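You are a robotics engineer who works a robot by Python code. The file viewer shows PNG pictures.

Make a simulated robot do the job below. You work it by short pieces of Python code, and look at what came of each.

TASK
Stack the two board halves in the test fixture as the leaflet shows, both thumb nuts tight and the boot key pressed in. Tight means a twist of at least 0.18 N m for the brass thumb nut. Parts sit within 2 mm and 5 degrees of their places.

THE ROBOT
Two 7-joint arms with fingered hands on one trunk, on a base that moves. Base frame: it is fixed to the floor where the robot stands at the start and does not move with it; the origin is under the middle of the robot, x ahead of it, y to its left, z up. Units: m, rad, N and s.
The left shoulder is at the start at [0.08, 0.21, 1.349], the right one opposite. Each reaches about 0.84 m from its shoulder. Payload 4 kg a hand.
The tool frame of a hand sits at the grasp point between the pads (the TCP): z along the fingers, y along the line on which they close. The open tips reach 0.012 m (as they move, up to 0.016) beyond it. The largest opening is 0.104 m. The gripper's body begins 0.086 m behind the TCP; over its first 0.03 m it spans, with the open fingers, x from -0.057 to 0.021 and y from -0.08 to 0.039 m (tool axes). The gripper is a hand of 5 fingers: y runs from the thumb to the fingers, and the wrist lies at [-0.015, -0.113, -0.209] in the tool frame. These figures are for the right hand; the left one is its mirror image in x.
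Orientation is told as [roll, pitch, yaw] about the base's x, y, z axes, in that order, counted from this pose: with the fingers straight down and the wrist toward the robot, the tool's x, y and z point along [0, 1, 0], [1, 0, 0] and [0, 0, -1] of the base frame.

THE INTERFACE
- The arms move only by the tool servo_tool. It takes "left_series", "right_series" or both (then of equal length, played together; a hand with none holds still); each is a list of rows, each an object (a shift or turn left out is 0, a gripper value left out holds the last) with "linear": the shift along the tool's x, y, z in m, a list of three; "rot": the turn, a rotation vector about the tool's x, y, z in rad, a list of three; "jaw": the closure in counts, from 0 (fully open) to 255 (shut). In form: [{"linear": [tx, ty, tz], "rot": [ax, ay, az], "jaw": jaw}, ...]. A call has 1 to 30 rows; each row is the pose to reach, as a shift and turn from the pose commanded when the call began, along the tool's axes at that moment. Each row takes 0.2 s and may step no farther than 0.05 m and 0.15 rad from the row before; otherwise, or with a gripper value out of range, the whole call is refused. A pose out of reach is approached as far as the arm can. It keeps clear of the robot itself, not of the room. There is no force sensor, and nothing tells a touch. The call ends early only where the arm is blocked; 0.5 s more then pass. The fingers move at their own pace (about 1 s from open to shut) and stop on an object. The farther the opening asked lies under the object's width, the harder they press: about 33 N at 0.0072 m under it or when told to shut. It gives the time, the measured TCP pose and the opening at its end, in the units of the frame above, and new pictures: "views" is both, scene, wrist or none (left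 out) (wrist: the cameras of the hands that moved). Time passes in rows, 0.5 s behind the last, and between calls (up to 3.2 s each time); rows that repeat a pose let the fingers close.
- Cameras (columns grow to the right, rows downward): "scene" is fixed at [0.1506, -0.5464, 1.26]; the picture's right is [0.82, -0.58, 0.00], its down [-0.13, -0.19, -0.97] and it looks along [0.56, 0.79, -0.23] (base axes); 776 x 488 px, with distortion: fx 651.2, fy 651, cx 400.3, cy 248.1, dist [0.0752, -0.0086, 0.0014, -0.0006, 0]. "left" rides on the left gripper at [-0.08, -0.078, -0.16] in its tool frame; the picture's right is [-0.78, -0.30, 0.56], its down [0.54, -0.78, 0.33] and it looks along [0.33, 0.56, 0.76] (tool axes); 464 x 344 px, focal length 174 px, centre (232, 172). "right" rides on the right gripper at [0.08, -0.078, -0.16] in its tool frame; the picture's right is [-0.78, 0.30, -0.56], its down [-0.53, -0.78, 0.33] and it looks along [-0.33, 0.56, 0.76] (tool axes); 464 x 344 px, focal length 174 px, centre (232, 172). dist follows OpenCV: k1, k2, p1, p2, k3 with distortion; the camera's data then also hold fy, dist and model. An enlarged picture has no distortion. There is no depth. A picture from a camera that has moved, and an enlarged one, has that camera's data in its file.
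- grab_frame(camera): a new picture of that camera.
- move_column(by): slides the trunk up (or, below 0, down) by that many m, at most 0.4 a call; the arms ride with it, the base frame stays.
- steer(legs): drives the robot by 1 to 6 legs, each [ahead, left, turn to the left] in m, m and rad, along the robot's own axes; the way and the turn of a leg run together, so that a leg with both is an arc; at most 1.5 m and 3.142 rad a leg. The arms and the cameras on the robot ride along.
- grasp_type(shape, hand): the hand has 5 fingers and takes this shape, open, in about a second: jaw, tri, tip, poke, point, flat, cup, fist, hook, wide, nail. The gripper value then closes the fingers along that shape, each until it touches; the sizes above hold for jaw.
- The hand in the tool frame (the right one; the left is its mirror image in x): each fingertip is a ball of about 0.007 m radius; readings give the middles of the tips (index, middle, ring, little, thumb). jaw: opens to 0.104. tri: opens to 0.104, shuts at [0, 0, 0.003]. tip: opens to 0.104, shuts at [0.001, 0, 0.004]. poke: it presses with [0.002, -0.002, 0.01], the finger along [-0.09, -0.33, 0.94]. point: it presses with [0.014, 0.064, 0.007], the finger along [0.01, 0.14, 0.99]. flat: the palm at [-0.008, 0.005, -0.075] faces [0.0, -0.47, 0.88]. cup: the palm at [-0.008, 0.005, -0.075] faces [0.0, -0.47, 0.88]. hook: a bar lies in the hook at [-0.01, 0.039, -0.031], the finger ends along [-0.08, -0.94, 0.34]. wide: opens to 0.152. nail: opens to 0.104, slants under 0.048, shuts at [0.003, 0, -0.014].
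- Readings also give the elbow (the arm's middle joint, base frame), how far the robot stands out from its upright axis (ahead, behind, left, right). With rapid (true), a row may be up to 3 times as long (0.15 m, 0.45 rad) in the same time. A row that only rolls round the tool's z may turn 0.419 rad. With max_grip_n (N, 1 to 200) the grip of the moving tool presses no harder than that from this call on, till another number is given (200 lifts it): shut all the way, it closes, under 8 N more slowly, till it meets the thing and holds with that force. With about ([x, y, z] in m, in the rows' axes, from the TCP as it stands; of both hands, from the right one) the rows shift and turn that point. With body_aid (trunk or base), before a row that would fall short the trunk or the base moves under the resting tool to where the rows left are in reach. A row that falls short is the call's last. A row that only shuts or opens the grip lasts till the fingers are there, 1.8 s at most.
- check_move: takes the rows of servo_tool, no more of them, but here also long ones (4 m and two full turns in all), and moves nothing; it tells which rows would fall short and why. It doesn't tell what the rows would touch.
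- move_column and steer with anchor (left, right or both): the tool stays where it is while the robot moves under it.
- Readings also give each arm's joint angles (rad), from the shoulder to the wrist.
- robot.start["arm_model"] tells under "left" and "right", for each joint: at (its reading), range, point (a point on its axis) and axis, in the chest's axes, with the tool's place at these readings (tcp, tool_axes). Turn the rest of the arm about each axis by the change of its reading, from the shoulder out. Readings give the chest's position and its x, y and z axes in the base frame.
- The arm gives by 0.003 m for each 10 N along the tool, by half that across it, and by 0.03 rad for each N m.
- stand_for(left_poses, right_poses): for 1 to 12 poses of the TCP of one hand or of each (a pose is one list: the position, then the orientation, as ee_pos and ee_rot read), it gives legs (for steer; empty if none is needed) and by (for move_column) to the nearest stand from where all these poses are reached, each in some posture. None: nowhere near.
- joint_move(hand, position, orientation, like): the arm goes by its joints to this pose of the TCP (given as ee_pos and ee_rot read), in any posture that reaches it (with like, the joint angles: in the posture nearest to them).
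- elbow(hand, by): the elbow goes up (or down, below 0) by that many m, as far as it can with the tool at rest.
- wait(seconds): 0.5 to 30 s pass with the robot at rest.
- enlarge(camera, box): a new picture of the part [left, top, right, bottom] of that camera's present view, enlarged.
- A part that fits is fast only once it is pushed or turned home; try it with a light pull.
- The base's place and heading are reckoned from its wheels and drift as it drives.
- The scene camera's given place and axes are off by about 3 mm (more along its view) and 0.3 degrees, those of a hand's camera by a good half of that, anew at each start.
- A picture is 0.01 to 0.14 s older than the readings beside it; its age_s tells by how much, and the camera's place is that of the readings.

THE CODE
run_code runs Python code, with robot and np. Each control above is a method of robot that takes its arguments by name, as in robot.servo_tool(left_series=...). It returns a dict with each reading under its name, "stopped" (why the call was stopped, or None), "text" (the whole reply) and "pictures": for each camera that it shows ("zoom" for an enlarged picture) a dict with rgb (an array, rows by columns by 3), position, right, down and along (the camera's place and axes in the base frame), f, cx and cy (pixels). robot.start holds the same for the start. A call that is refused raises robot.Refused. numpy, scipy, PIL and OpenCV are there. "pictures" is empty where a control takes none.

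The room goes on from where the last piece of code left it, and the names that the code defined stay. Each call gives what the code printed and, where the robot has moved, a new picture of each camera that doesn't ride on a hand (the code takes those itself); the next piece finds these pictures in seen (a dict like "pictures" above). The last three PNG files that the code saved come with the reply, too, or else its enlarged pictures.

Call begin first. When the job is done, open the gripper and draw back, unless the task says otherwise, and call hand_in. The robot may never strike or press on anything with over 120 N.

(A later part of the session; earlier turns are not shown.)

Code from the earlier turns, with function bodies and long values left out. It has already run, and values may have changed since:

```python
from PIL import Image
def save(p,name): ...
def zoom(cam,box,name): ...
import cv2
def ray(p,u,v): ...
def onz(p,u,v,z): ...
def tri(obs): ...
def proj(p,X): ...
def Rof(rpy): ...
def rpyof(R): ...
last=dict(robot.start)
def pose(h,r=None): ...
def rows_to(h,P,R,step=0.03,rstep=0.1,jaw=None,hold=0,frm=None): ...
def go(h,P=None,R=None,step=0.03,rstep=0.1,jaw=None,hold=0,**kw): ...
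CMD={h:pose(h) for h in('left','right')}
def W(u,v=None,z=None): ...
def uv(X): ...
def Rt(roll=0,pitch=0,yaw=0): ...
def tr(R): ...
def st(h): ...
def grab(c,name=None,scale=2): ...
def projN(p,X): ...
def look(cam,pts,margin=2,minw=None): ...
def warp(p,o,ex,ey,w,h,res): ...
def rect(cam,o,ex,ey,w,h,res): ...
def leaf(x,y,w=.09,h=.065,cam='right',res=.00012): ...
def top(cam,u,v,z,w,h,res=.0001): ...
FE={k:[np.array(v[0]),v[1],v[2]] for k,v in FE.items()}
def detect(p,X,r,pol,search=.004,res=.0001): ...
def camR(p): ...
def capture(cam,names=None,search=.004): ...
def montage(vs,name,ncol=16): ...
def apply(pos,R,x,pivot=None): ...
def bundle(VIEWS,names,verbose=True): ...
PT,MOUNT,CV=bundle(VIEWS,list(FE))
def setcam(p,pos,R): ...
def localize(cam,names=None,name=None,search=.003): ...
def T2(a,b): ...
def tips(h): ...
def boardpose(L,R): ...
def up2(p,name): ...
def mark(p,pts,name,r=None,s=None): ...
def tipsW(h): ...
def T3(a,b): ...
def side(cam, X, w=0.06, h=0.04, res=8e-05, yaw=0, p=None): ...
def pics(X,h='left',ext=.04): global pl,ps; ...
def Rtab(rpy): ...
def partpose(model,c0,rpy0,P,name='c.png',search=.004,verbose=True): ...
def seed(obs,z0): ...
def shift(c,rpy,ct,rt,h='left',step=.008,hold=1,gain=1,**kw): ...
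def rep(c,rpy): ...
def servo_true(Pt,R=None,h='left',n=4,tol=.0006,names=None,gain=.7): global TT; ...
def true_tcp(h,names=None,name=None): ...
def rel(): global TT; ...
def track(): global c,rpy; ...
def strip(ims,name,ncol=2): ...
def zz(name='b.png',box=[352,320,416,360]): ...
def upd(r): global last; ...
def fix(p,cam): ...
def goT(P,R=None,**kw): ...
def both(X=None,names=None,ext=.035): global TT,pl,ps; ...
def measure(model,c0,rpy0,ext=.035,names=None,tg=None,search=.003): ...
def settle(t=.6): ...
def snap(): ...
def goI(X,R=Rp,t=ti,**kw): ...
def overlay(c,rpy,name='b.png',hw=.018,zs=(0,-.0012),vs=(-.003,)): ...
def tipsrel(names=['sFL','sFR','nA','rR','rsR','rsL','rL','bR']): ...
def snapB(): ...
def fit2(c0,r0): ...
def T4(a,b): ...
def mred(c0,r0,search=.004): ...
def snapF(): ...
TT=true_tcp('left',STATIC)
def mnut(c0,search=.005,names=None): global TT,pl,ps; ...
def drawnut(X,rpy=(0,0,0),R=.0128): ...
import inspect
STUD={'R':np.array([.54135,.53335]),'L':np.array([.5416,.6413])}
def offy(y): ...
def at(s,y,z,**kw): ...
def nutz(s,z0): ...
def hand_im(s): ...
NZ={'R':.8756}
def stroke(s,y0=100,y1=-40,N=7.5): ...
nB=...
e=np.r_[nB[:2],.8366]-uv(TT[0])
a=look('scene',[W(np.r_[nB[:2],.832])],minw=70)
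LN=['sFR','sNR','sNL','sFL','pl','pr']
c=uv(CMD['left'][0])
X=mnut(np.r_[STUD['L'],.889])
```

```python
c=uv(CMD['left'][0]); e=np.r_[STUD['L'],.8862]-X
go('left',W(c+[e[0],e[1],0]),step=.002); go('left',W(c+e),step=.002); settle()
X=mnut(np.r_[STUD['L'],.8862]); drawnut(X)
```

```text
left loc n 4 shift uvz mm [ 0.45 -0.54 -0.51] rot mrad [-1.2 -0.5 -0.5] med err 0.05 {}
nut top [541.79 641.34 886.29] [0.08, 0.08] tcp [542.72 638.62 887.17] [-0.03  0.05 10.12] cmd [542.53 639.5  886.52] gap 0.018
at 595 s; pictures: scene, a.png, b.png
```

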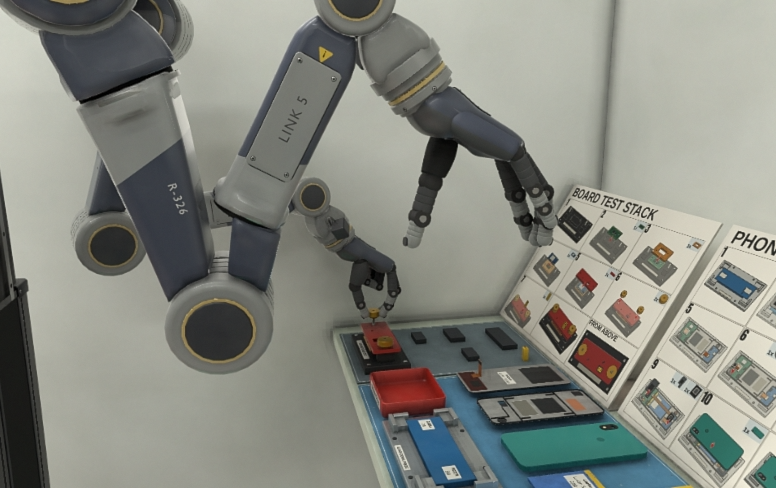

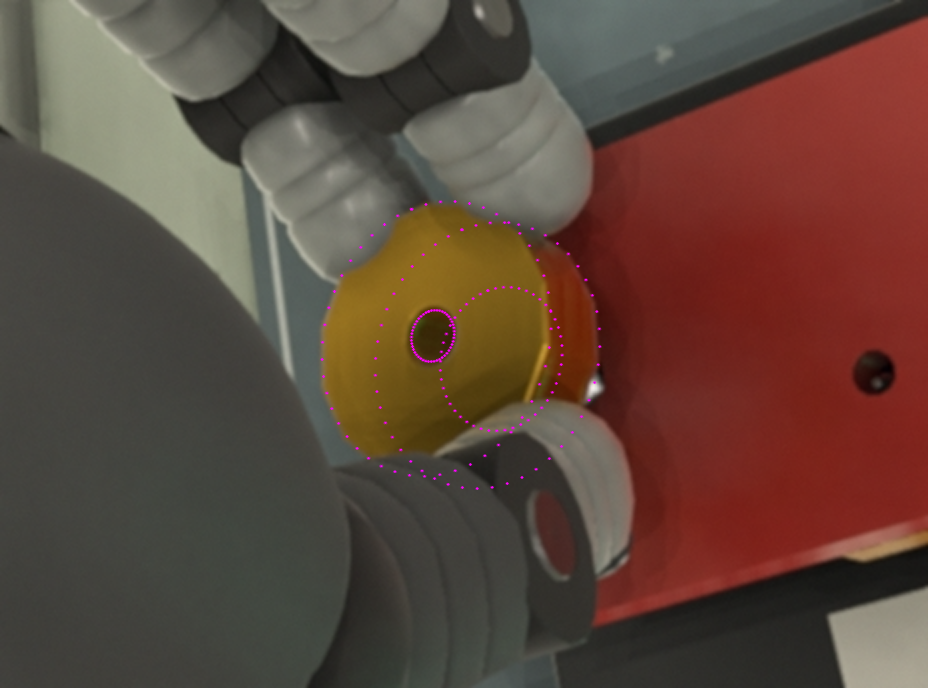

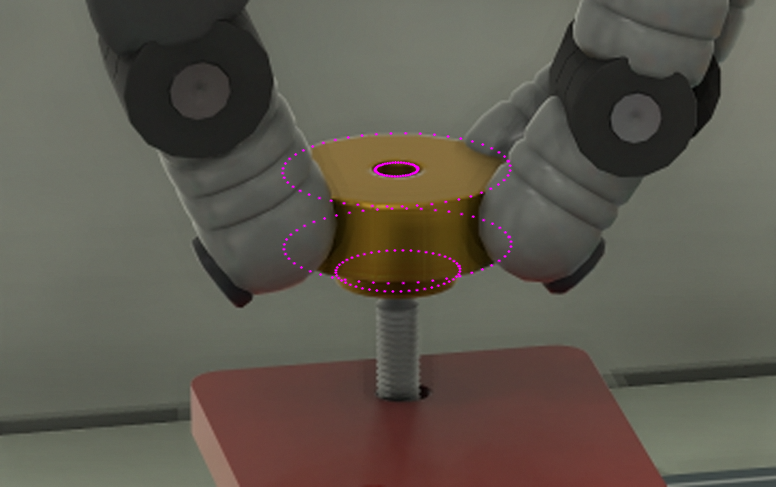

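```python
c=uv(CMD['left'][0]); z0=X[2]
for k in range(1,6):
    go('left',W(c-[0,0,.002*k]),step=.001); settle()
    X=mnut(np.r_[STUD['L'],z0-.002*k],search=.003)
    lag=X[2]-(z0-.002*k); print('lag',round(lag*1000,2))
    if lag>.0007: break
drawnut(X)
```

```text
left loc n 4 shift uvz mm [-0.99  0.56  0.06] rot mrad [-0.3  0.3  0. ] med err 0.04 {}
nut top [541.5  640.74 884.58] [0.09, 0.09] tcp [542.46 638.12 885.36] [-0.09  0.09 10.08] cmd [542.53 639.5  884.52] gap 0.018
lag 0.29
left loc n 4 shift uvz mm [ 0.27  0.73 -0.73] rot mrad [-0.3 -0.4 -0.7] med err 0.04 {}
nut top [542.01 640.85 881.47] [0.08, 0.08] tcp [542.98 638.12 882.37] [-0.06  0.08 10.11] cmd [542.53 639.5  882.52] gap 0.018
lag -0.82
left loc n 4 shift uvz mm [ 0.35 -0.76 -0.55] rot mrad [-1.1 -0.6 -0.5] med err 0.04 {}
nut top [542.01 641.51 880.35] [0.06, 0.06] tcp [542.95 638.76 881.24] [-0.03  0.09 10.13] cmd [542.53 639.5  880.52] gap 0.018
lag 0.06
left loc n 4 shift uvz mm [ 1.49  0.37 -0.57] rot mrad [-0.3 -0.6 -0.4] med err 0.04 {}
nut top [541.66 640.73 877.37] [0.04, 0.04] tcp [542.55 637.92 878.26] [-0.08  0.03 10.1 ] cmd [542.53 639.5  878.52] gap 0.018
lag -0.92
left loc n 4 shift uvz mm [ 1.56 -0.31 -0.1 ] rot mrad [-1.4 -0.3  0.6] med err 0.04 {}
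nut top [541.55 641.08 876.01] [0.08, 0.08] tcp [542.92 638.33 876.92] [-0.02  0.04 10.07] cmd [542.53 639.5  876.52] gap 0.0178
lag -0.28
at 601 s; pictures: scene, a.png, b.png
```

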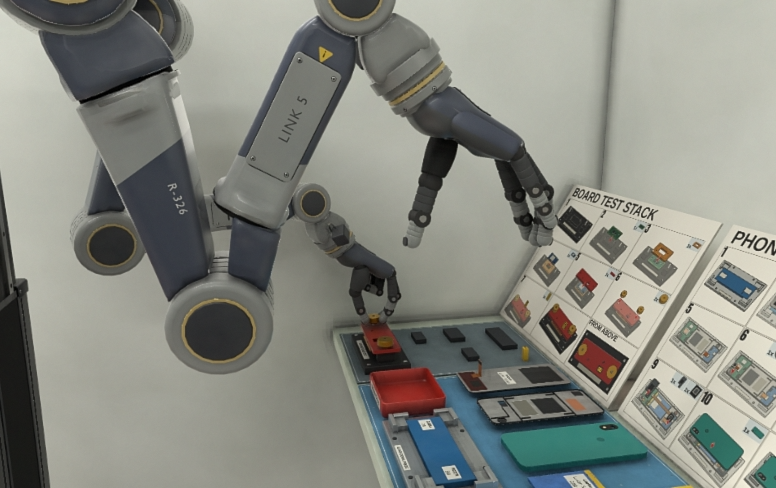

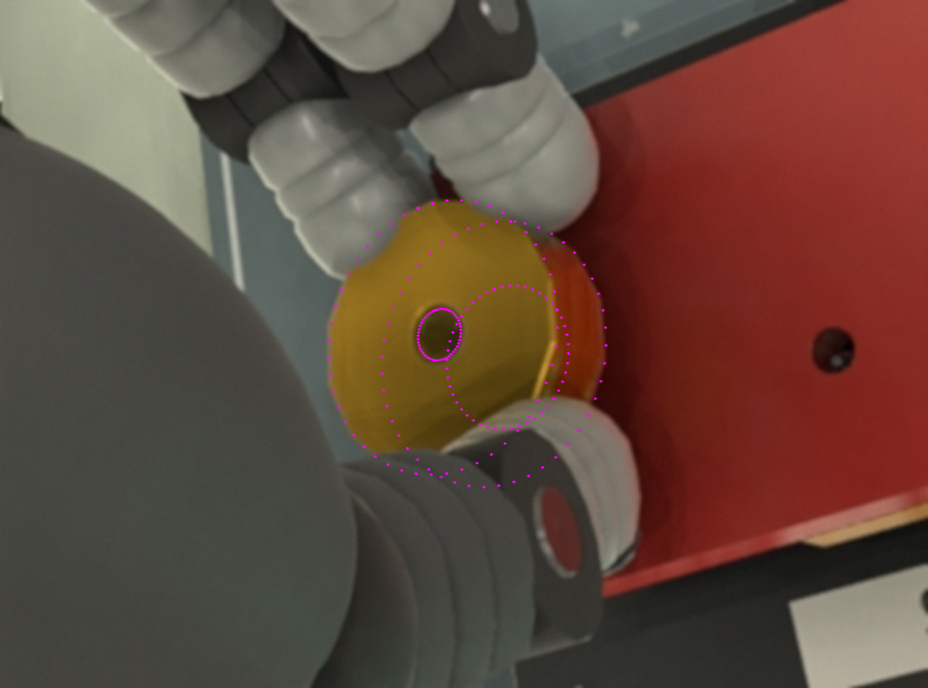

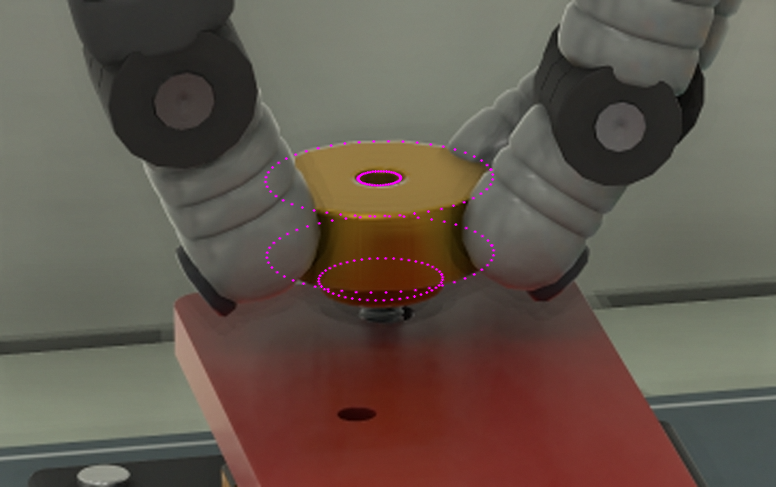

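```python
go('left',jaw=160,hold=2); settle()
X=mnut(np.r_[STUD['L'],.876],search=.003)
ims=[]
for y in(-5,20,45,70,100):
    at('L',y,.8775,rstep=.1,step=.002); settle()
    T=true_tcp('left',LN)
    print(y,((uv(T[0])-np.r_[STUD['L'],.8775])*1000).round(2),tr(T[1]).round(2),last['left_joint angles'],last['stands out'])
    ims.append(hand_im('L'))
strip(ims,'a.png',3)
```

```text
left loc n 3 shift uvz mm [ 1.48 -0.36  0.23] rot mrad [-0.1 -0.3  0.7] med err 0.04 {}
nut top [541.57 641.29 875.91] [0.06, 0.06] tcp [542.55 637.77 876.73] [ 0.06  0.05 10.1 ] cmd [542.53 639.5  876.52] gap 0.0392
left loc n 4 shift uvz mm [ 1.82 -0.56  0.64] rot mrad [-0.6 -0.7 -1.6] med err 0.05 {}
-5 [ 0.58  0.94 -0.52] [-0.08 -0.12 -5.2 ] [-0.112, -0.152, 0.564, 1.735, 0.44, -1.058, -0.621] [0.486, 0.27, 0.384, 0.287]
left loc n 3 shift uvz mm [1.04 0.82 0.2 ] rot mrad [ 0.5 -0.3 -0. ] med err 0.06 {}
20 [0.06 2.07 0.75] [-0.07  0.21 19.7 ] [-0.096, -0.209, 0.363, 1.794, 0.01, -0.956, 0.11] [0.486, 0.27, 0.376, 0.287]
left loc n 5 shift uvz mm [ 0.02  0.38 -0.35] rot mrad [-1.3  0.   1.2] med err 0.08 {}
45 [-0.65  1.24 -0.74] [-0.02  0.01 44.9 ] [-0.084, -0.164, 0.178, 1.765, -0.415, -1.117, 0.792] [0.486, 0.27, 0.369, 0.287]
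left loc n 4 shift uvz mm [-0.26 -1.18  0.23] rot mrad [-1.4 -0.7 -0.3] med err 0.06 {'pr': 0.27}
70 [-1.16  0.44 -0.86] [-0.19  0.07 69.9 ] [-0.105, -0.038, 0.089, 1.662, -0.611, -1.414, 1.272] [0.486, 0.27, 0.373, 0.288]
left loc n 3 shift uvz mm [-1.53 -1.29 -0.65] rot mrad [-0.4  0.4 -1. ] med err 0.03 {'sFR': 1.3}
100 [ 0.34 -0.24  0.01] [-0.15  0.02 99.93] [-0.127, 0.162, 0.089, 1.464, -0.656, -1.74, 1.714] [0.486, 0.27, 0.37, 0.288]
at 613 s; pictures: scene, a.png
```

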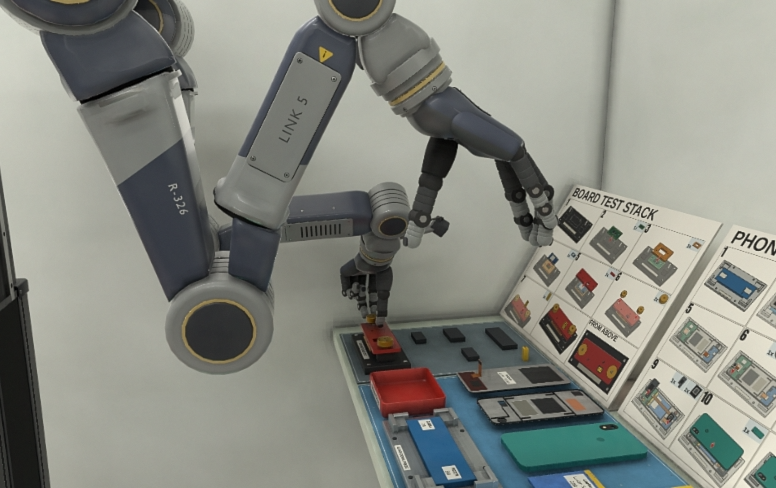

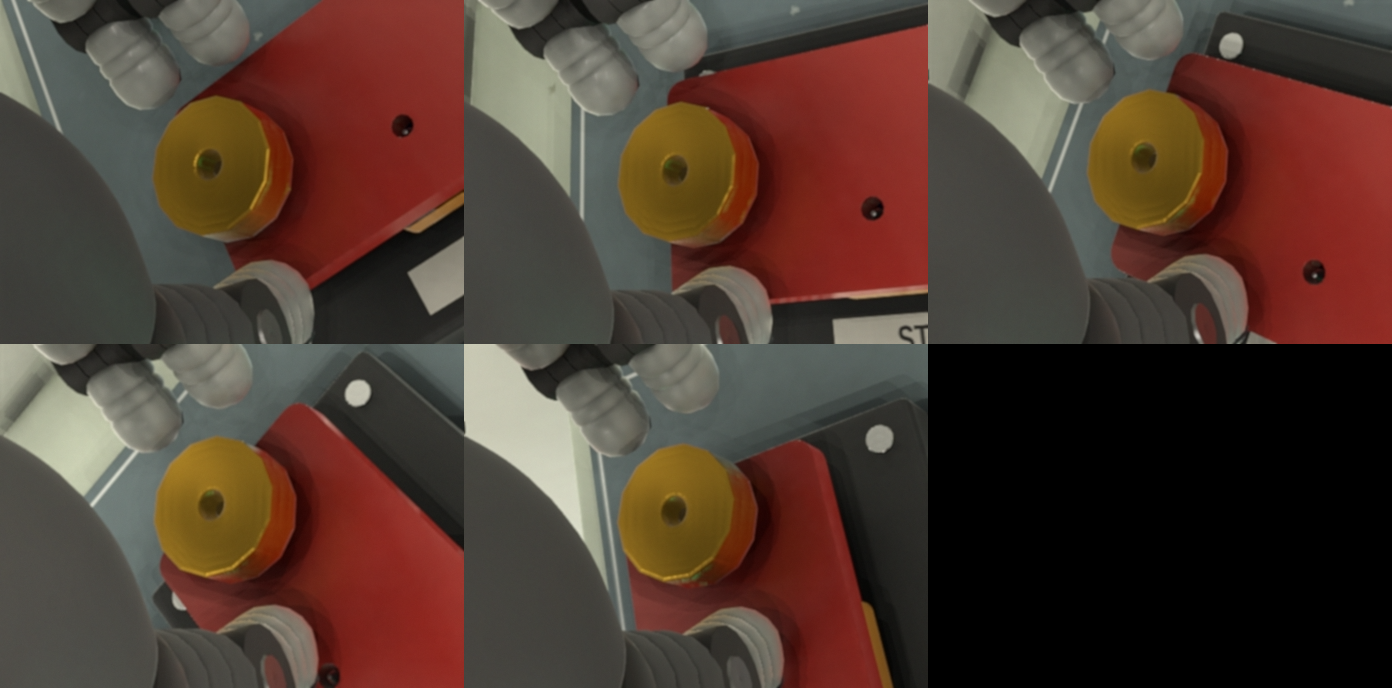

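```python
EX={'R':np.zeros(3),'L':np.array([-.0001,.0008,-.0003])}
def at(s,y,z,**kw):
    return go('left',W(np.r_[STUD[s],z]-offy(y)-EX[s]),Rt(0,0,y),**kw)
NZ['L']=.8759
ims=[]
for i in range(4):
    a,b,p=stroke('L',100,-5); ims+=[a,b]
strip(ims[-8:],'a.png',4); save(p,'b.png')
```

```text
nut z 875.66 (0.30 px) yaw -5.1 [ -9.3  15.8   3.9   8.7  18.    4.3  -0.6 -16.4   3. ] [ -8.4  14.9   3.2   7.7  16.2   3.9   0.4 -15.3   3.5]
nut z 875.48 (0.16 px) yaw -4.9 [ -9.2  15.9   4.2   9.   15.6   3.9  -0.5 -17.2   3.3] [ -8.6  14.9   4.1   9.   15.6   3.9  -0.3 -16.7   1.5]
nut z 875.26 (0.22 px) yaw -4.8 [ -9.5  16.9   4.2   9.   17.1   3.8   0.7 -16.5   2.8] [ -8.9  15.8   3.9   9.1  16.2   3.9   0.1 -18.    1.8]
nut z 875.00 (0.24 px) yaw -5.1 [ -9.5  16.    3.7   8.3  16.6   3.9  -0.1 -17.1   3.1] [ -7.6  15.2   3.9   8.1  17.    3.5   0.8 -16.8   2.4]
at 658 s; pictures: scene, a.png, b.png
```

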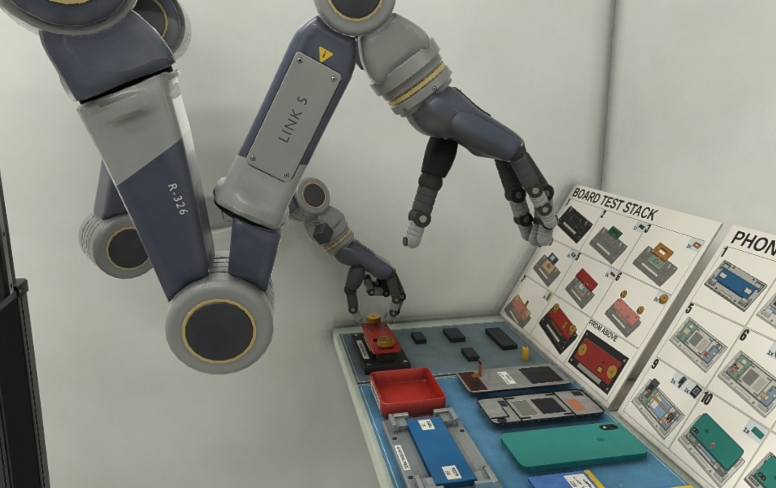

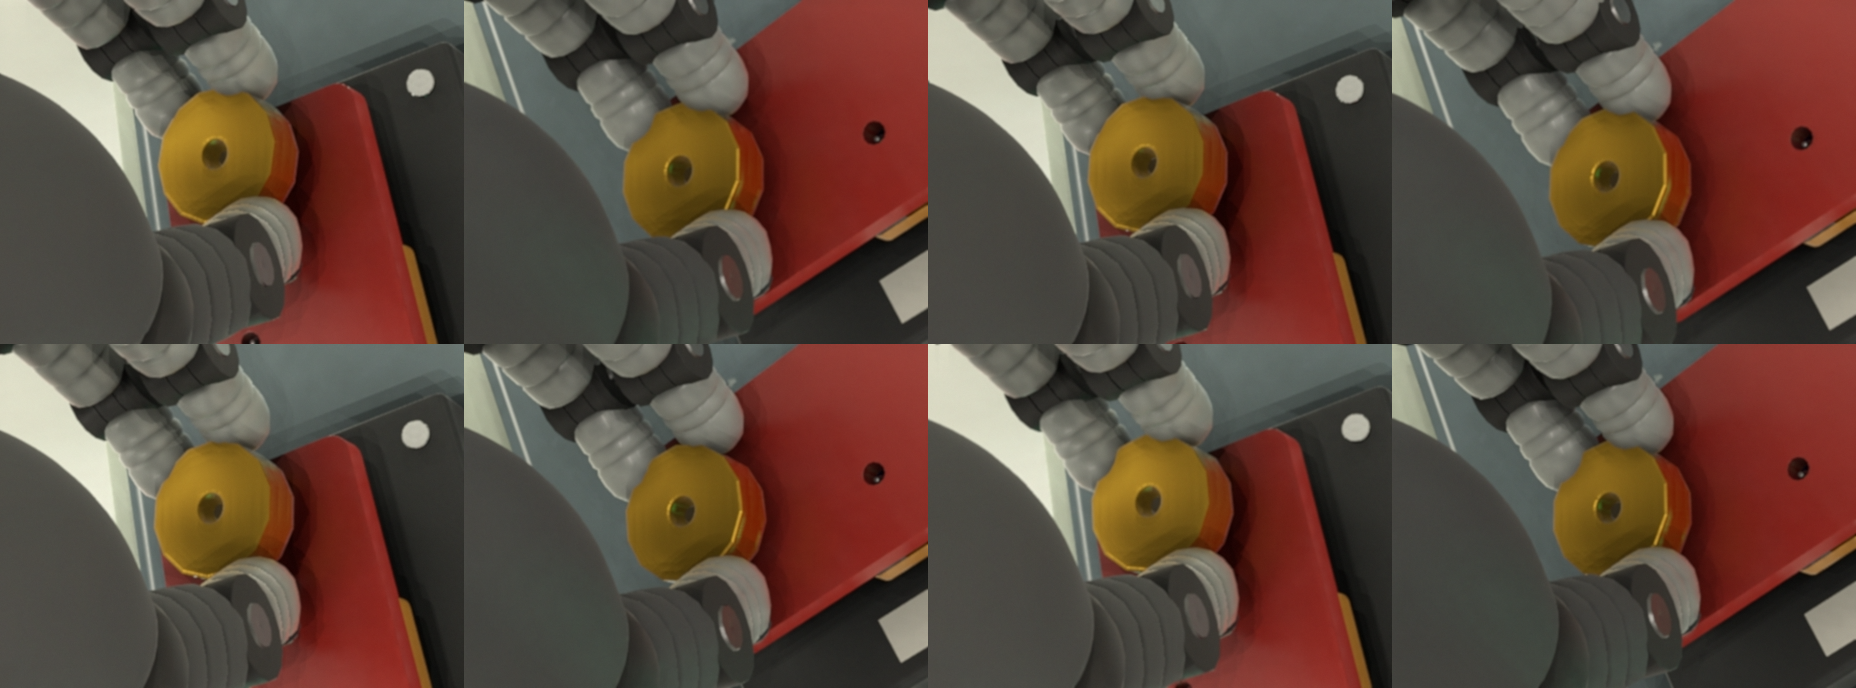

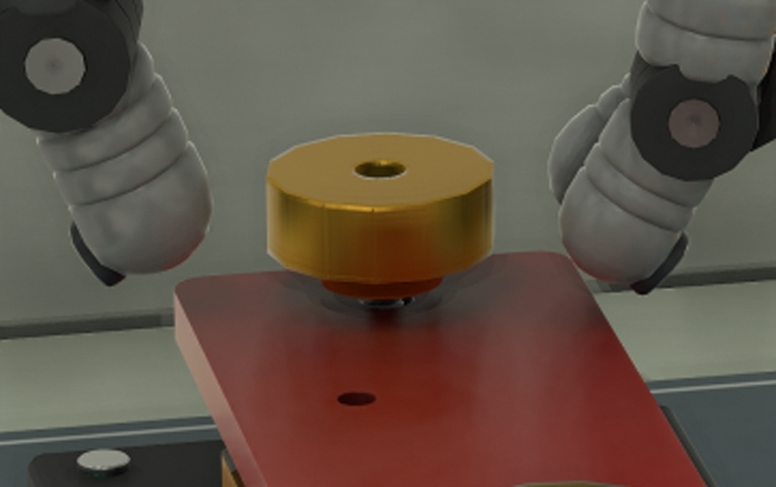

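```python
from scipy.ndimage import map_coordinates
def nutang(s,z=None,name=None):
    z=NZ[s] if z is None else z
    localize('left',LN)
    p=look('left',[W(np.r_[STUD[s]+[a,b],z]) for a in(-.016,.016) for b in(-.016,.016)])
    im=cv2.GaussianBlur(p['rgb'].astype(np.float32),(0,0),.8)
    g=np.sqrt(sum(cv2.Sobel(im[...,k],cv2.CV_32F,1,0)**2+cv2.Sobel(im[...,k],cv2.CV_32F,0,1)**2 for k in range(3)))
    g=np.minimum(g,np.percentile(g,99))
    # homography of the top plane
    src=np.array([[-1,-1],[1,-1],[1,1],[-1,1]])*.015
    dst=projN(p,np.array([W(np.r_[STUD[s]+q,z]) for q in src]))
    Hm=cv2.getPerspectiveTransform((src*1000).astype(np.float32),dst.astype(np.float32))
    th=np.radians(np.arange(0,360,1.5))
    def pts(ph,du,dv,R):
        r=R*np.cos(np.pi/12)/np.cos((th-np.radians(ph))%(np.pi/6)-np.pi/12)
        P=np.c_[du+r*np.cos(th),dv+r*np.sin(th),np.ones_like(th)]@Hm.T
        return P[:,:2]/P[:,2:]
    def sc(x):
        q=pts(*x); return -map_coordinates(g,[q[:,1]-.5,q[:,0]-.5],order=1).mean()
    from scipy.optimize import minimize
    res=[]
    for ph in range(0,30,5):
        b=min(((sc((ph,du,dv,12.8)),du,dv) for du in np.arange(-.8,.9,.2) for dv in np.arange(-.8,.9,.2)))
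        x0=np.array([ph,b[1],b[2],12.8])
        r=minimize(sc,x0,method='Nelder-Mead',options=dict(initial_simplex=np.vstack([x0,x0+np.diag([3,.15,.15,.15])]),xatol=.02,fatol=.01)); res.append((r.fun,r.x))
    f,x=min(res,key=lambda t:t[0])
    I=cv2.resize(p['rgb'],None,fx=2,fy=2,interpolation=cv2.INTER_CUBIC)
    for k in pts(*x)*2-.5: cv2.circle(I,tuple((k*16).astype(int)),10,(255,0,255),-1,cv2.LINE_AA,4)
    if name: Image.fromarray(I).save(name)
    return x[0]%30,x[1:].round(2),round(-f,1)
import io,contextlib
def quiet(f,*a,**k):
    with contextlib.redirect_stdout(io.StringIO()): return f(*a,**k)
print(quiet(nutang,'L'))
for i in range(8):
    a,b,p=stroke('L',100,-5); print(quiet(nutang,'L',name='a.png'))
save(p,'b.png')
```

```text
(np.float64(5.260043860945233), array([ 0.17, -0.06, 13.08]), np.float64(123.9))
nut z 874.78 (0.38 px) yaw -5.0 [ -8.9  16.8   3.7   9.1  19.1   4.3   0.  -15.3   3.8] [ -9.3  15.5   4.3   8.3  17.6   2.8  -0.1 -15.7   3.2]
(np.float64(9.633282395975897), array([ 0.17,  0.07, 13.14]), np.float64(133.6))
nut z 874.54 (0.25 px) yaw -5.2 [ -8.9  16.8   4.6   9.6  17.    4.1   0.1 -15.5   2.5] [ -7.9  15.6   2.9   8.8  16.4   4.3   0.3 -17.7   3.6]
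(np.float64(8.125274836803658), array([ 0.19, -0.05, 13.12]), np.float64(143.5))
nut z 874.32 (0.18 px) yaw -4.9 [ -8.7  16.4   4.1   8.9  18.4   3.4  -0.1 -17.2   2.6] [ -9.5  15.3   4.5   9.4  17.3   3.4  -0.2 -16.7   2.4]
(np.float64(18.740903272935967), array([ 0.13,  0.02, 13.12]), np.float64(140.9))
nut z 874.08 (0.24 px) yaw -4.8 [ -9.2  15.1   4.    8.7  16.4   4.6  -0.1 -17.8   1.8] [ -8.3  13.6   3.7   9.4  15.8   3.5  -0.9 -18.3   2.9]
(np.float64(9.741734836577821), array([ 0.21, -0.  , 13.14]), np.float64(141.2))
nut z 873.84 (0.33 px) yaw -5.0 [ -9.4  14.9   3.8   8.6  17.6   4.3   0.  -17.3   2.6] [ -9.6  14.4   3.1   8.6  17.6   4.3   1.  -16.9   1.8]
(np.float64(12.889154249960875), array([ 0.16, -0.05, 13.1 ]), np.float64(140.5))
nut z 873.64 (0.29 px) yaw -4.8 [ -8.7  15.6   4.7   8.3  17.    3.8   0.1 -16.4   2.3] [ -9.4  14.8   4.2   7.7  16.4   4.3   0.1 -16.4   2.3]
(np.float64(14.032372240004772), array([ 0.15, -0.04, 13.12]), np.float64(144.3))
nut z 873.40 (0.35 px) yaw -4.8 [ -7.9  16.7   3.6   9.   17.1   4.3   0.1 -16.8   3.4] [ -8.6  15.4   4.    8.7  16.    4.6   0.1 -16.8   3.4]
(np.float64(21.422047331632093), array([ 0.15,  0.07, 13.16]), np.float64(146.0))
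nut z 873.20 (0.23 px) yaw -4.8 [ -8.8  14.8   3.9   8.1  17.5   4.1  -0.9 -16.    3.6] [ -8.8  14.8   3.9   7.5  16.1   3.7  -0.3 -16.7   3.8]
(np.float64(18.84606820089778), array([ 0.06,  0.01, 13.15]), np.float64(143.6))
at 751 s; pictures: scene, a.png, b.png
```

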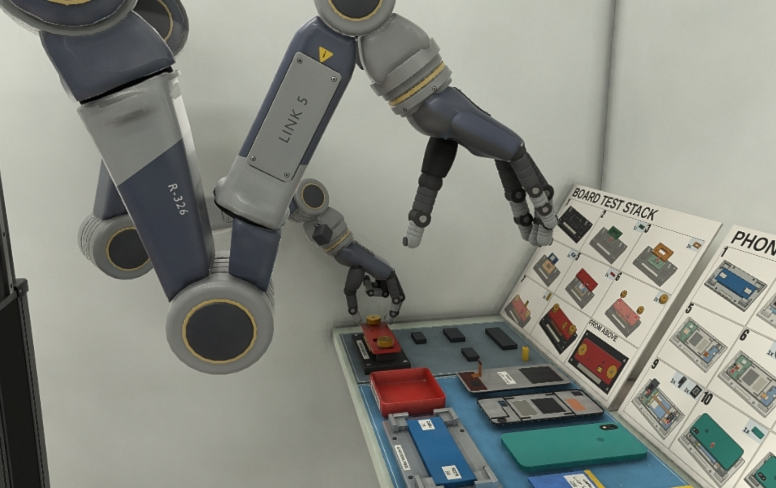

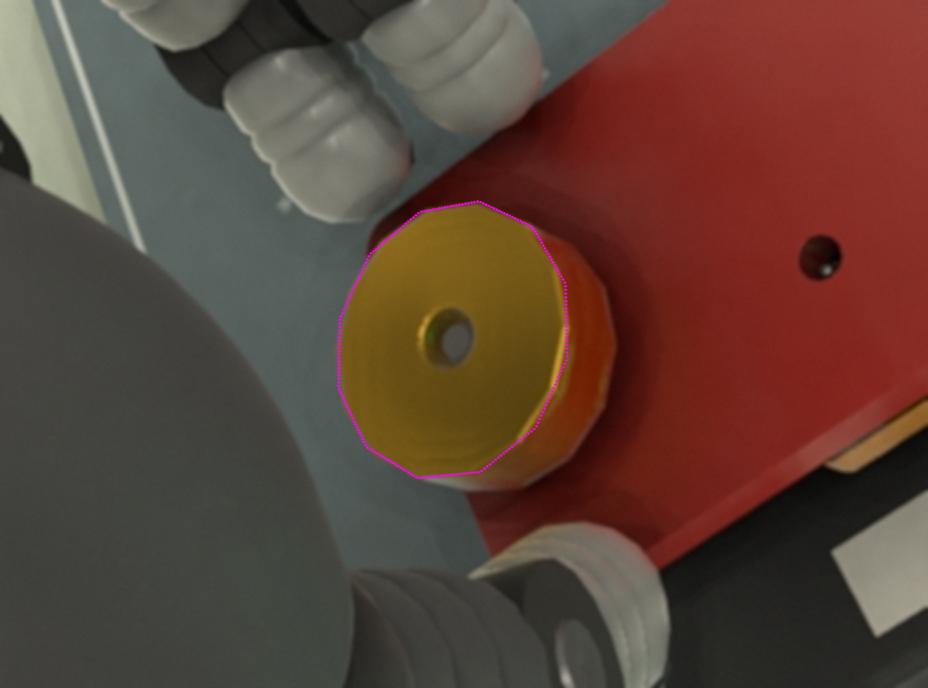

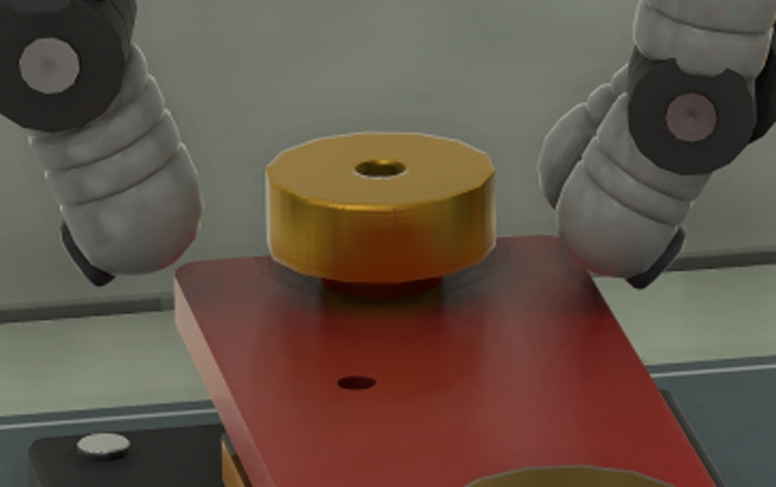

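```python
def stepturn(s,y0,y1,N,dy=12,z=.8738,stopn=2,thr=3):
    r=at(s,y0,z,rstep=.14,jaw=160)
    settle(.5); a_open=quiet(nutang,s)[0]
    go('left',jaw=255,max_grip_n=N); settle(.5)
    a=quiet(nutang,s)[0]; tot=0; out=[]; n=0; y=y0; ims=[hand_im(s)]
    print('open %.1f closed %.1f'%(a_open,a),tips('left')[[0,1,4]].ravel())
    while y-dy>=y1-1e-6:
        y-=dy; r=at(s,y,z,rstep=.07); settle(.5)
        if r.get('stopped'): break
        b=quiet(nutang,s)[0]; d=((a-b)+ (15-dy/2))%30-(15-dy/2); a=b; tot+=d
        print('  yaw',y,'read %.2f'%tr(pose('left')[1])[2],'nut step %.1f tot %.1f'%(d,tot),tips('left')[[0,1,4]].ravel())
        n=n+1 if d<thr else 0
        if n>=stopn: break
    ims.append(hand_im(s))
    go('left',jaw=160,hold=1); settle(.5); ims.append(hand_im(s))
    b=quiet(nutang,s)[0]; zn,d,p=nutz(s,NZ[s]-.0001); NZ[s]=zn
    print('after release ang %.1f (was %.1f), z %.2f (%.2f px)'%(b,a,zn*1000,d))
    strip(ims,'a.png',3); save(p,'b.png')
    return n>=stopn
for i in range(2): stroke('L',100,-5)
stepturn('L',100,-8,7.5)
```

```text
nut z 873.00 (0.54 px) yaw -4.8 [ -8.4  16.3   4.2   9.   17.2   3.5   0.5 -16.2   2.6] [ -7.7  14.8   2.8   9.   17.2   3.5  -0.7 -16.7   3.8]
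nut z 872.86 (0.80 px) yaw -5.0 [ -8.1  18.2   2.8   9.3  17.6   4.1   0.3 -16.9   2.5] [ -8.8  15.6   3.8   8.7  16.1   3.2  -0.6 -17.7   3.3]
open 9.7 closed 10.7 [ -8.4  16.9   3.9   9.1  15.7   3.6   0.  -17.4   3.9]
  yaw 88 read 88.21 nut step 8.6 tot 8.6 [ -8.4  16.9   3.9   8.1  16.7   4.2   0.  -17.4   3.9]
  yaw 76 read 76.29 nut step 12.2 tot 20.8 [ -8.4  16.9   3.9   8.1  16.7   4.2   1.5 -17.9   2.9]
  yaw 64 read 64.38 nut step 8.9 tot 29.8 [ -8.4  16.9   3.9   8.1  16.7   4.2  -0.1 -17.5   2.6]
  yaw 52 read 52.29 nut step 2.4 tot 32.1 [ -8.4  16.9   3.9  10.2  15.    3.4  -0.1 -17.5   2.6]
  yaw 40 read 40.20 nut step 3.7 tot 35.8 [ -9.8  15.4   3.2  10.2  15.    3.4  -0.1 -17.5   2.6]
  yaw 28 read 28.34 nut step 5.8 tot 41.6 [ -9.4  15.8   4.1   9.4  15.5   4.1   0.9 -16.2   2.5]
  yaw 16 read 16.30 nut step 11.5 tot 53.2 [ -9.4  15.4   3.1   9.6  14.6   4.3   0.9 -16.2   2.5]
  yaw 4 read 4.44 nut step 11.0 tot 64.1 [ -9.4  15.4   3.1   9.6  14.6   4.3   0.4 -16.5   3.2]
  yaw -8 read -7.82 nut step 10.4 tot 74.5 [ -9.4  15.4   3.1   9.6  14.6   4.3  -0.3 -17.    3.5]
after release ang 15.5 (was 26.2), z 872.76 (0.76 px)
at 795 s; pictures: scene, a.png, b.png
```

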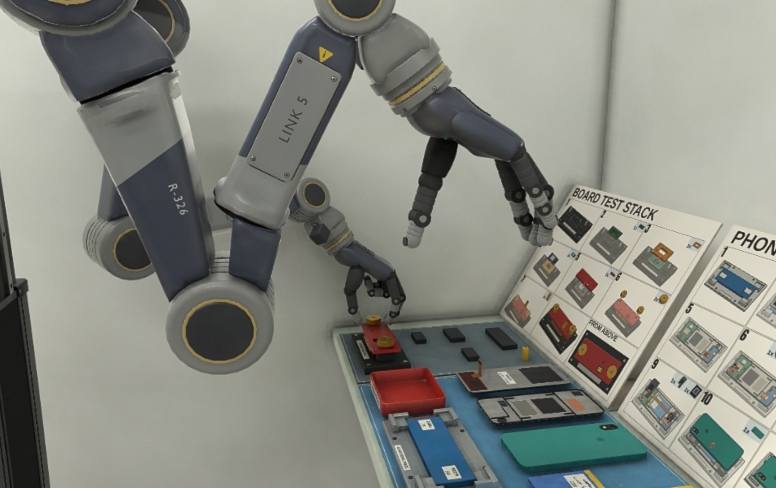

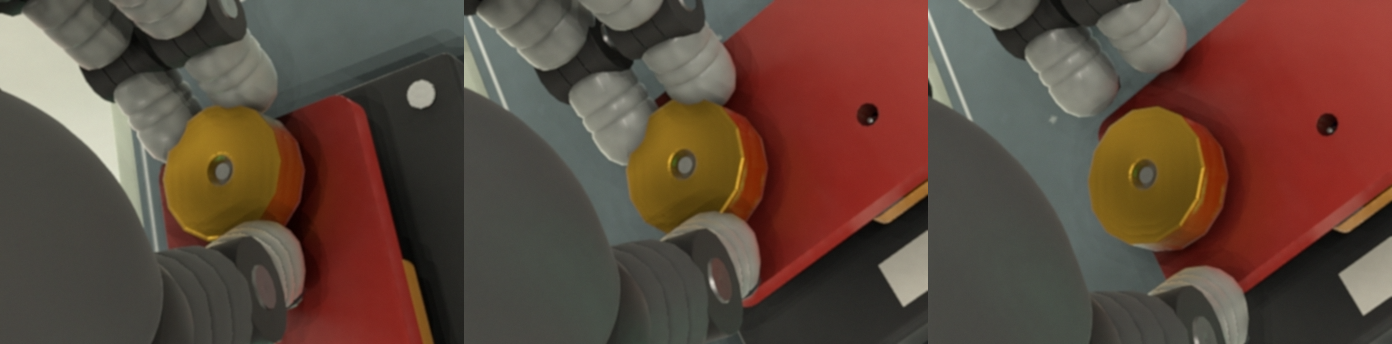

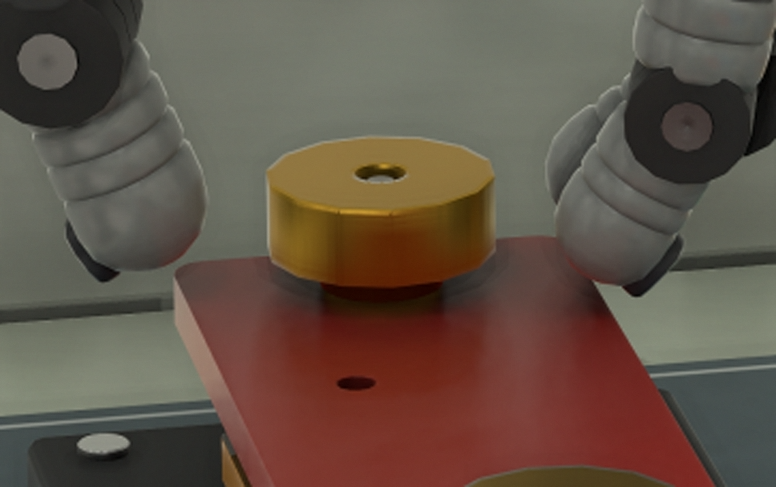

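```python
for i in range(2):
    if stepturn('L',100,-8,7.5): break
```

```text
open 2.3 closed 11.2 [ -9.4  15.7   3.6   8.5  16.4   4.1  -0.1 -17.2   2.5]
  yaw 88 read 88.10 nut step 9.2 tot 9.2 [ -9.4  15.7   3.6   8.9  14.5   4.5   1.  -16.2   2. ]
  yaw 76 read 76.41 nut step 13.3 tot 22.5 [ -9.4  15.7   3.6   9.3  14.6   3.8   0.1 -16.6   3.4]
  yaw 64 read 64.03 nut step 4.4 tot 26.9 [ -8.6  14.9   4.5   9.7  16.5   4.4   0.1 -16.6   3.4]
  yaw 52 read 52.23 nut step -4.2 tot 22.7 [ -8.8  15.6   4.4   9.   14.8   3.4   1.8 -16.4   3.1]
  yaw 40 read 40.37 nut step 5.8 tot 28.5 [ -9.2  16.5   3.7   9.4  14.6   3.1  -0.8 -16.5   2.5]
  yaw 28 read 27.99 nut step 19.4 tot 47.8 [ -9.3  15.3   3.9   9.1  15.7   4.4   0.1 -17.3   2.8]
  yaw 16 read 16.25 nut step 3.6 tot 51.4 [ -8.8  15.    4.1   9.1  15.7   4.4  -0.8 -17.1   2.8]
  yaw 4 read 4.50 nut step 17.7 tot 69.2 [ -9.   15.8   3.1   9.1  15.7   4.4   2.6 -16.8   3.4]
  yaw -8 read -7.42 nut step 5.8 tot 75.0 [ -9.   15.8   3.1   8.8  14.5   4.    0.  -17.3   2.3]
after release ang 11.1 (was 26.2), z 872.76 (0.89 px)
open 29.2 closed 11.3 [ -8.7  15.7   4.8   9.3  14.4   4.2  -0.3 -17.5   2.4]
  yaw 88 read 88.27 nut step 8.8 tot 8.8 [ -8.7  15.7   4.8   9.1  13.8   4.9  -1.4 -17.2   3.7]
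  yaw 76 read 76.35 nut step 1.7 tot 10.4 [ -8.7  15.7   4.8   9.1  13.8   4.9  -0.1 -17.2   2.1]
  yaw 64 read 64.43 nut step 10.6 tot 21.0 [ -9.1  15.5   4.3   9.   13.    4.6  -0.5 -18.6   2.8]
  yaw 52 read 52.11 nut step 1.9 tot 22.9 [ -9.6  14.1   3.9   8.2  15.9   4.3   1.  -17.7   3. ]
  yaw 40 read 40.02 nut step 1.3 tot 24.3 [ -9.7  15.8   4.2   8.4  14.6   4.4  -1.4 -18.7   3.1]
after release ang 12.9 (was 17.0), z 872.82 (1.79 px)
at 831 s; pictures: scene, a.png, b.png
```

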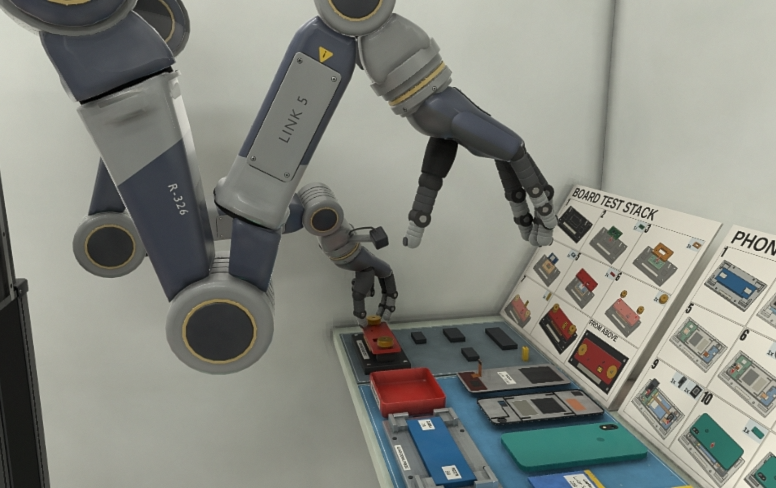

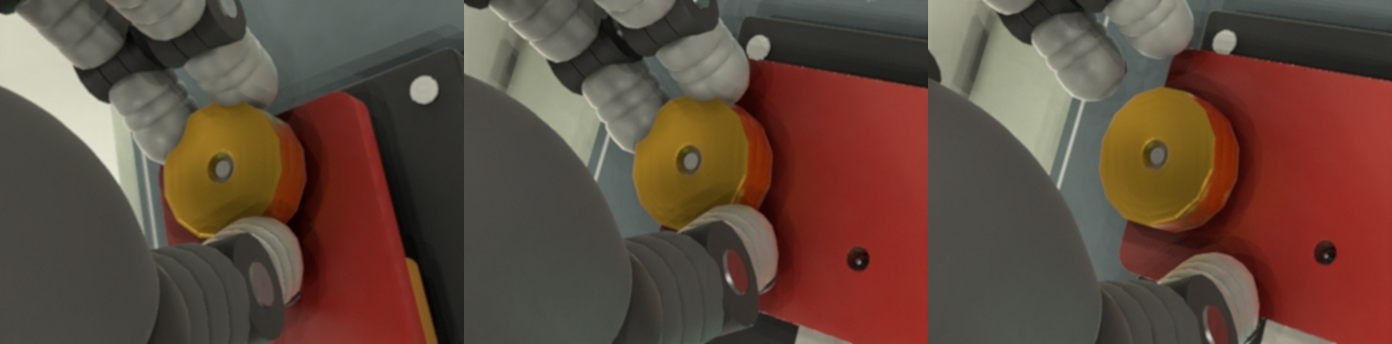

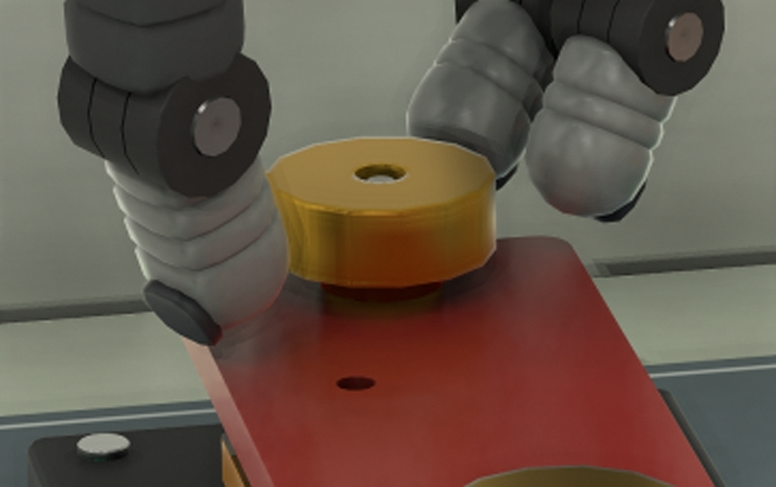

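```python
def toprect(s,z=None,S=24,ext=16):
    z=NZ[s] if z is None else z
    quiet(localize,'left',LN)
    p=look('left',[W(np.r_[STUD[s]+[a,b],z]) for a in(-.016,.016) for b in(-.016,.016)])
    n=int(2*ext*S)
    src=np.array([[-1,-1],[1,-1],[1,1],[-1,1]])*ext/1000
    dst=projN(p,np.array([W(np.r_[STUD[s]+q,z]) for q in src]))-.5
    # picture: up=+u, left=+v
    pix=np.c_[n/2-src[:,1]*1000*S,n/2-src[:,0]*1000*S]-.5
    Hm=cv2.getPerspectiveTransform(dst.astype(np.float32),pix.astype(np.float32))
    return cv2.warpPerspective(p['rgb'],Hm,(n,n),flags=cv2.INTER_CUBIC)
NZ['L']=.8726
A=toprect('L')
at('L',-5,.8738,rstep=.12); settle(); B=toprect('L')
zz('b.png',[360,305,408,335])
strip([A,B],'a.png',2)
```

```text
at 834 s; pictures: scene, b.png, a.png
```

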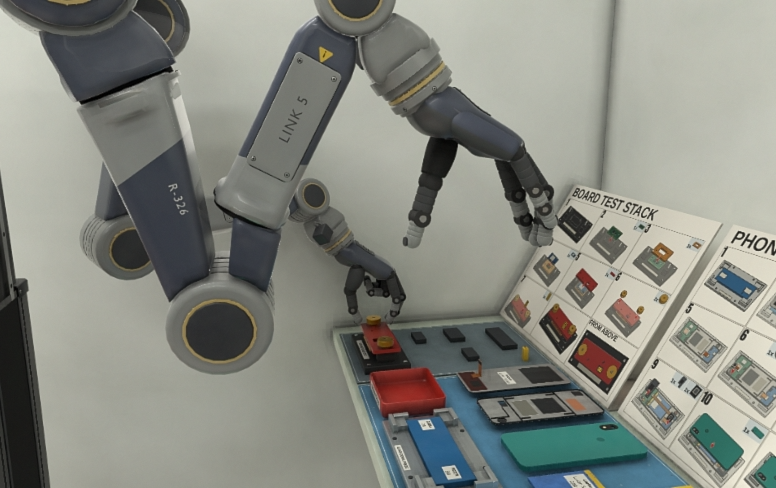

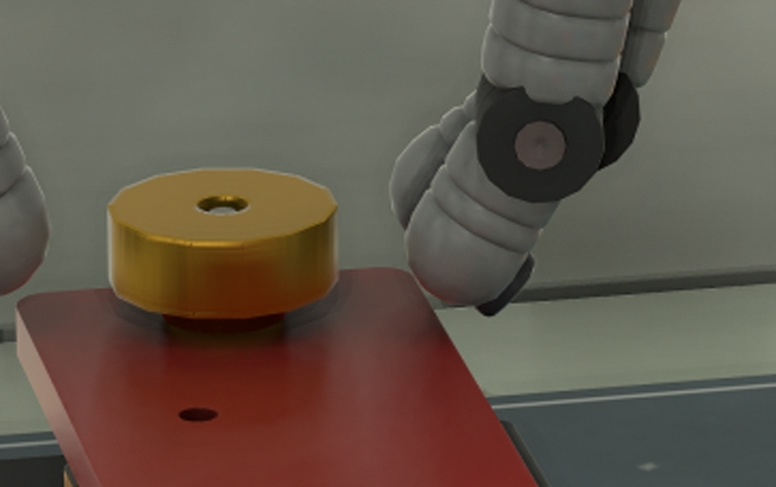

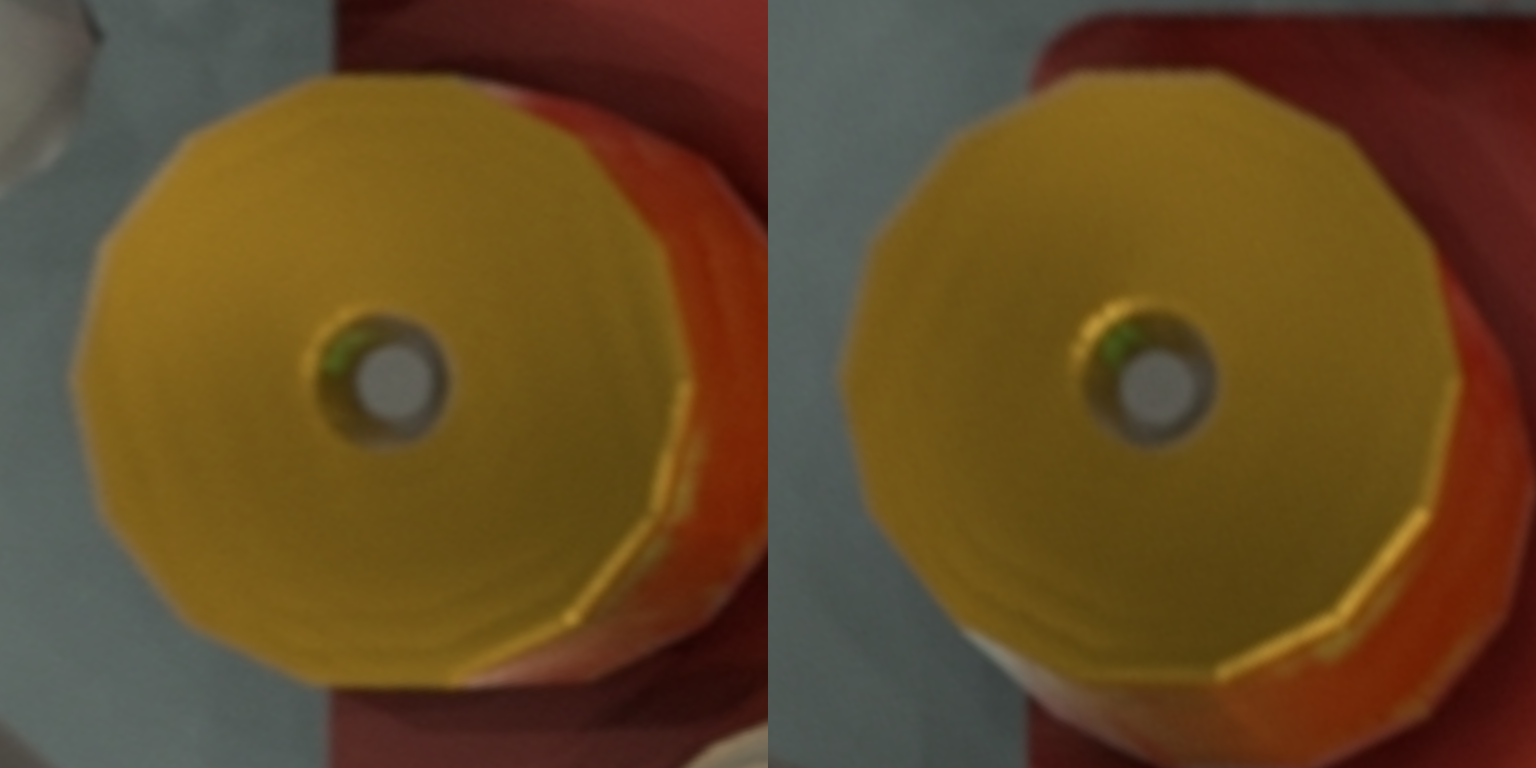

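```python
src_=inspect.getsource(nutang).replace('np.pi/12','np.pi/14').replace('np.pi/6','np.pi/7').replace('range(0,30,5)','range(0,26,4)').replace('x[0]%30','x[0]%PER').replace('12.8','13.0')
PER=360/14
exec(src_)
def stepturn(s,y0,y1,N,dy=10,z=.8738,stopn=2,thr=2.5):
    r=at(s,y0,z,rstep=.14,jaw=160)
    settle(.5); a_open=quiet(nutang,s)[0]
    go('left',jaw=255,max_grip_n=N); settle(.5)
    a=quiet(nutang,s)[0]; tot=0; out=[]; n=0; y=y0; ims=[hand_im(s)]
    print('open %.1f closed %.1f'%(a_open,a),tips('left')[[0,1,4]].ravel())
    while y-dy>=y1-1e-6:
        y-=dy; r=at(s,y,z,rstep=.07); settle(.5)
        if r.get('stopped'): break
        b,x,sc=quiet(nutang,s); d=((a-b)+ (PER/2-dy/2))%PER-(PER/2-dy/2); a=b; tot+=d
        print('  yaw',y,'read %.2f'%tr(pose('left')[1])[2],'nut step %.1f tot %.1f'%(d,tot),x,sc,tips('left')[[0,1,4]].ravel())
        n=n+1 if d<thr else 0
        if n>=stopn: break
    ims.append(hand_im(s))
    go('left',jaw=160,hold=1); settle(.5); ims.append(hand_im(s))
    b=quiet(nutang,s)[0]
    print('after release ang %.1f (was %.1f)'%(b,a))
    strip(ims,'a.png',3); save(look('scene',[W(np.r_[STUD[s],.865])],minw=48),'b.png')
    return n>=stopn
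print(quiet(nutang,'L',name='c.png'))
stepturn('L',100,-5,7.5)
```

```text
(np.float64(12.36518541353095), array([ 0.24,  0.04, 13.02]), np.float64(150.9))
open 12.5 closed 12.5 [ -8.8  15.2   3.6   9.   17.5   3.8  -0.1 -17.4   3.6]
  yaw 90 read 89.99 nut step 0.3 tot 0.3 [ 0.04  0.13 13.01] 114.1 [ -8.8  15.2   3.6   9.2  16.7   2.8  -1.6 -16.6   2.3]
  yaw 80 read 80.30 nut step 0.3 tot 0.6 [ 0.02 -0.   13.01] 124.1 [ -9.9  16.4   3.9   9.2  16.7   2.8   1.9 -15.2   2.7]
after release ang 12.8 (was 11.9)
at 845 s; pictures: scene, c.png, a.png, b.png
```

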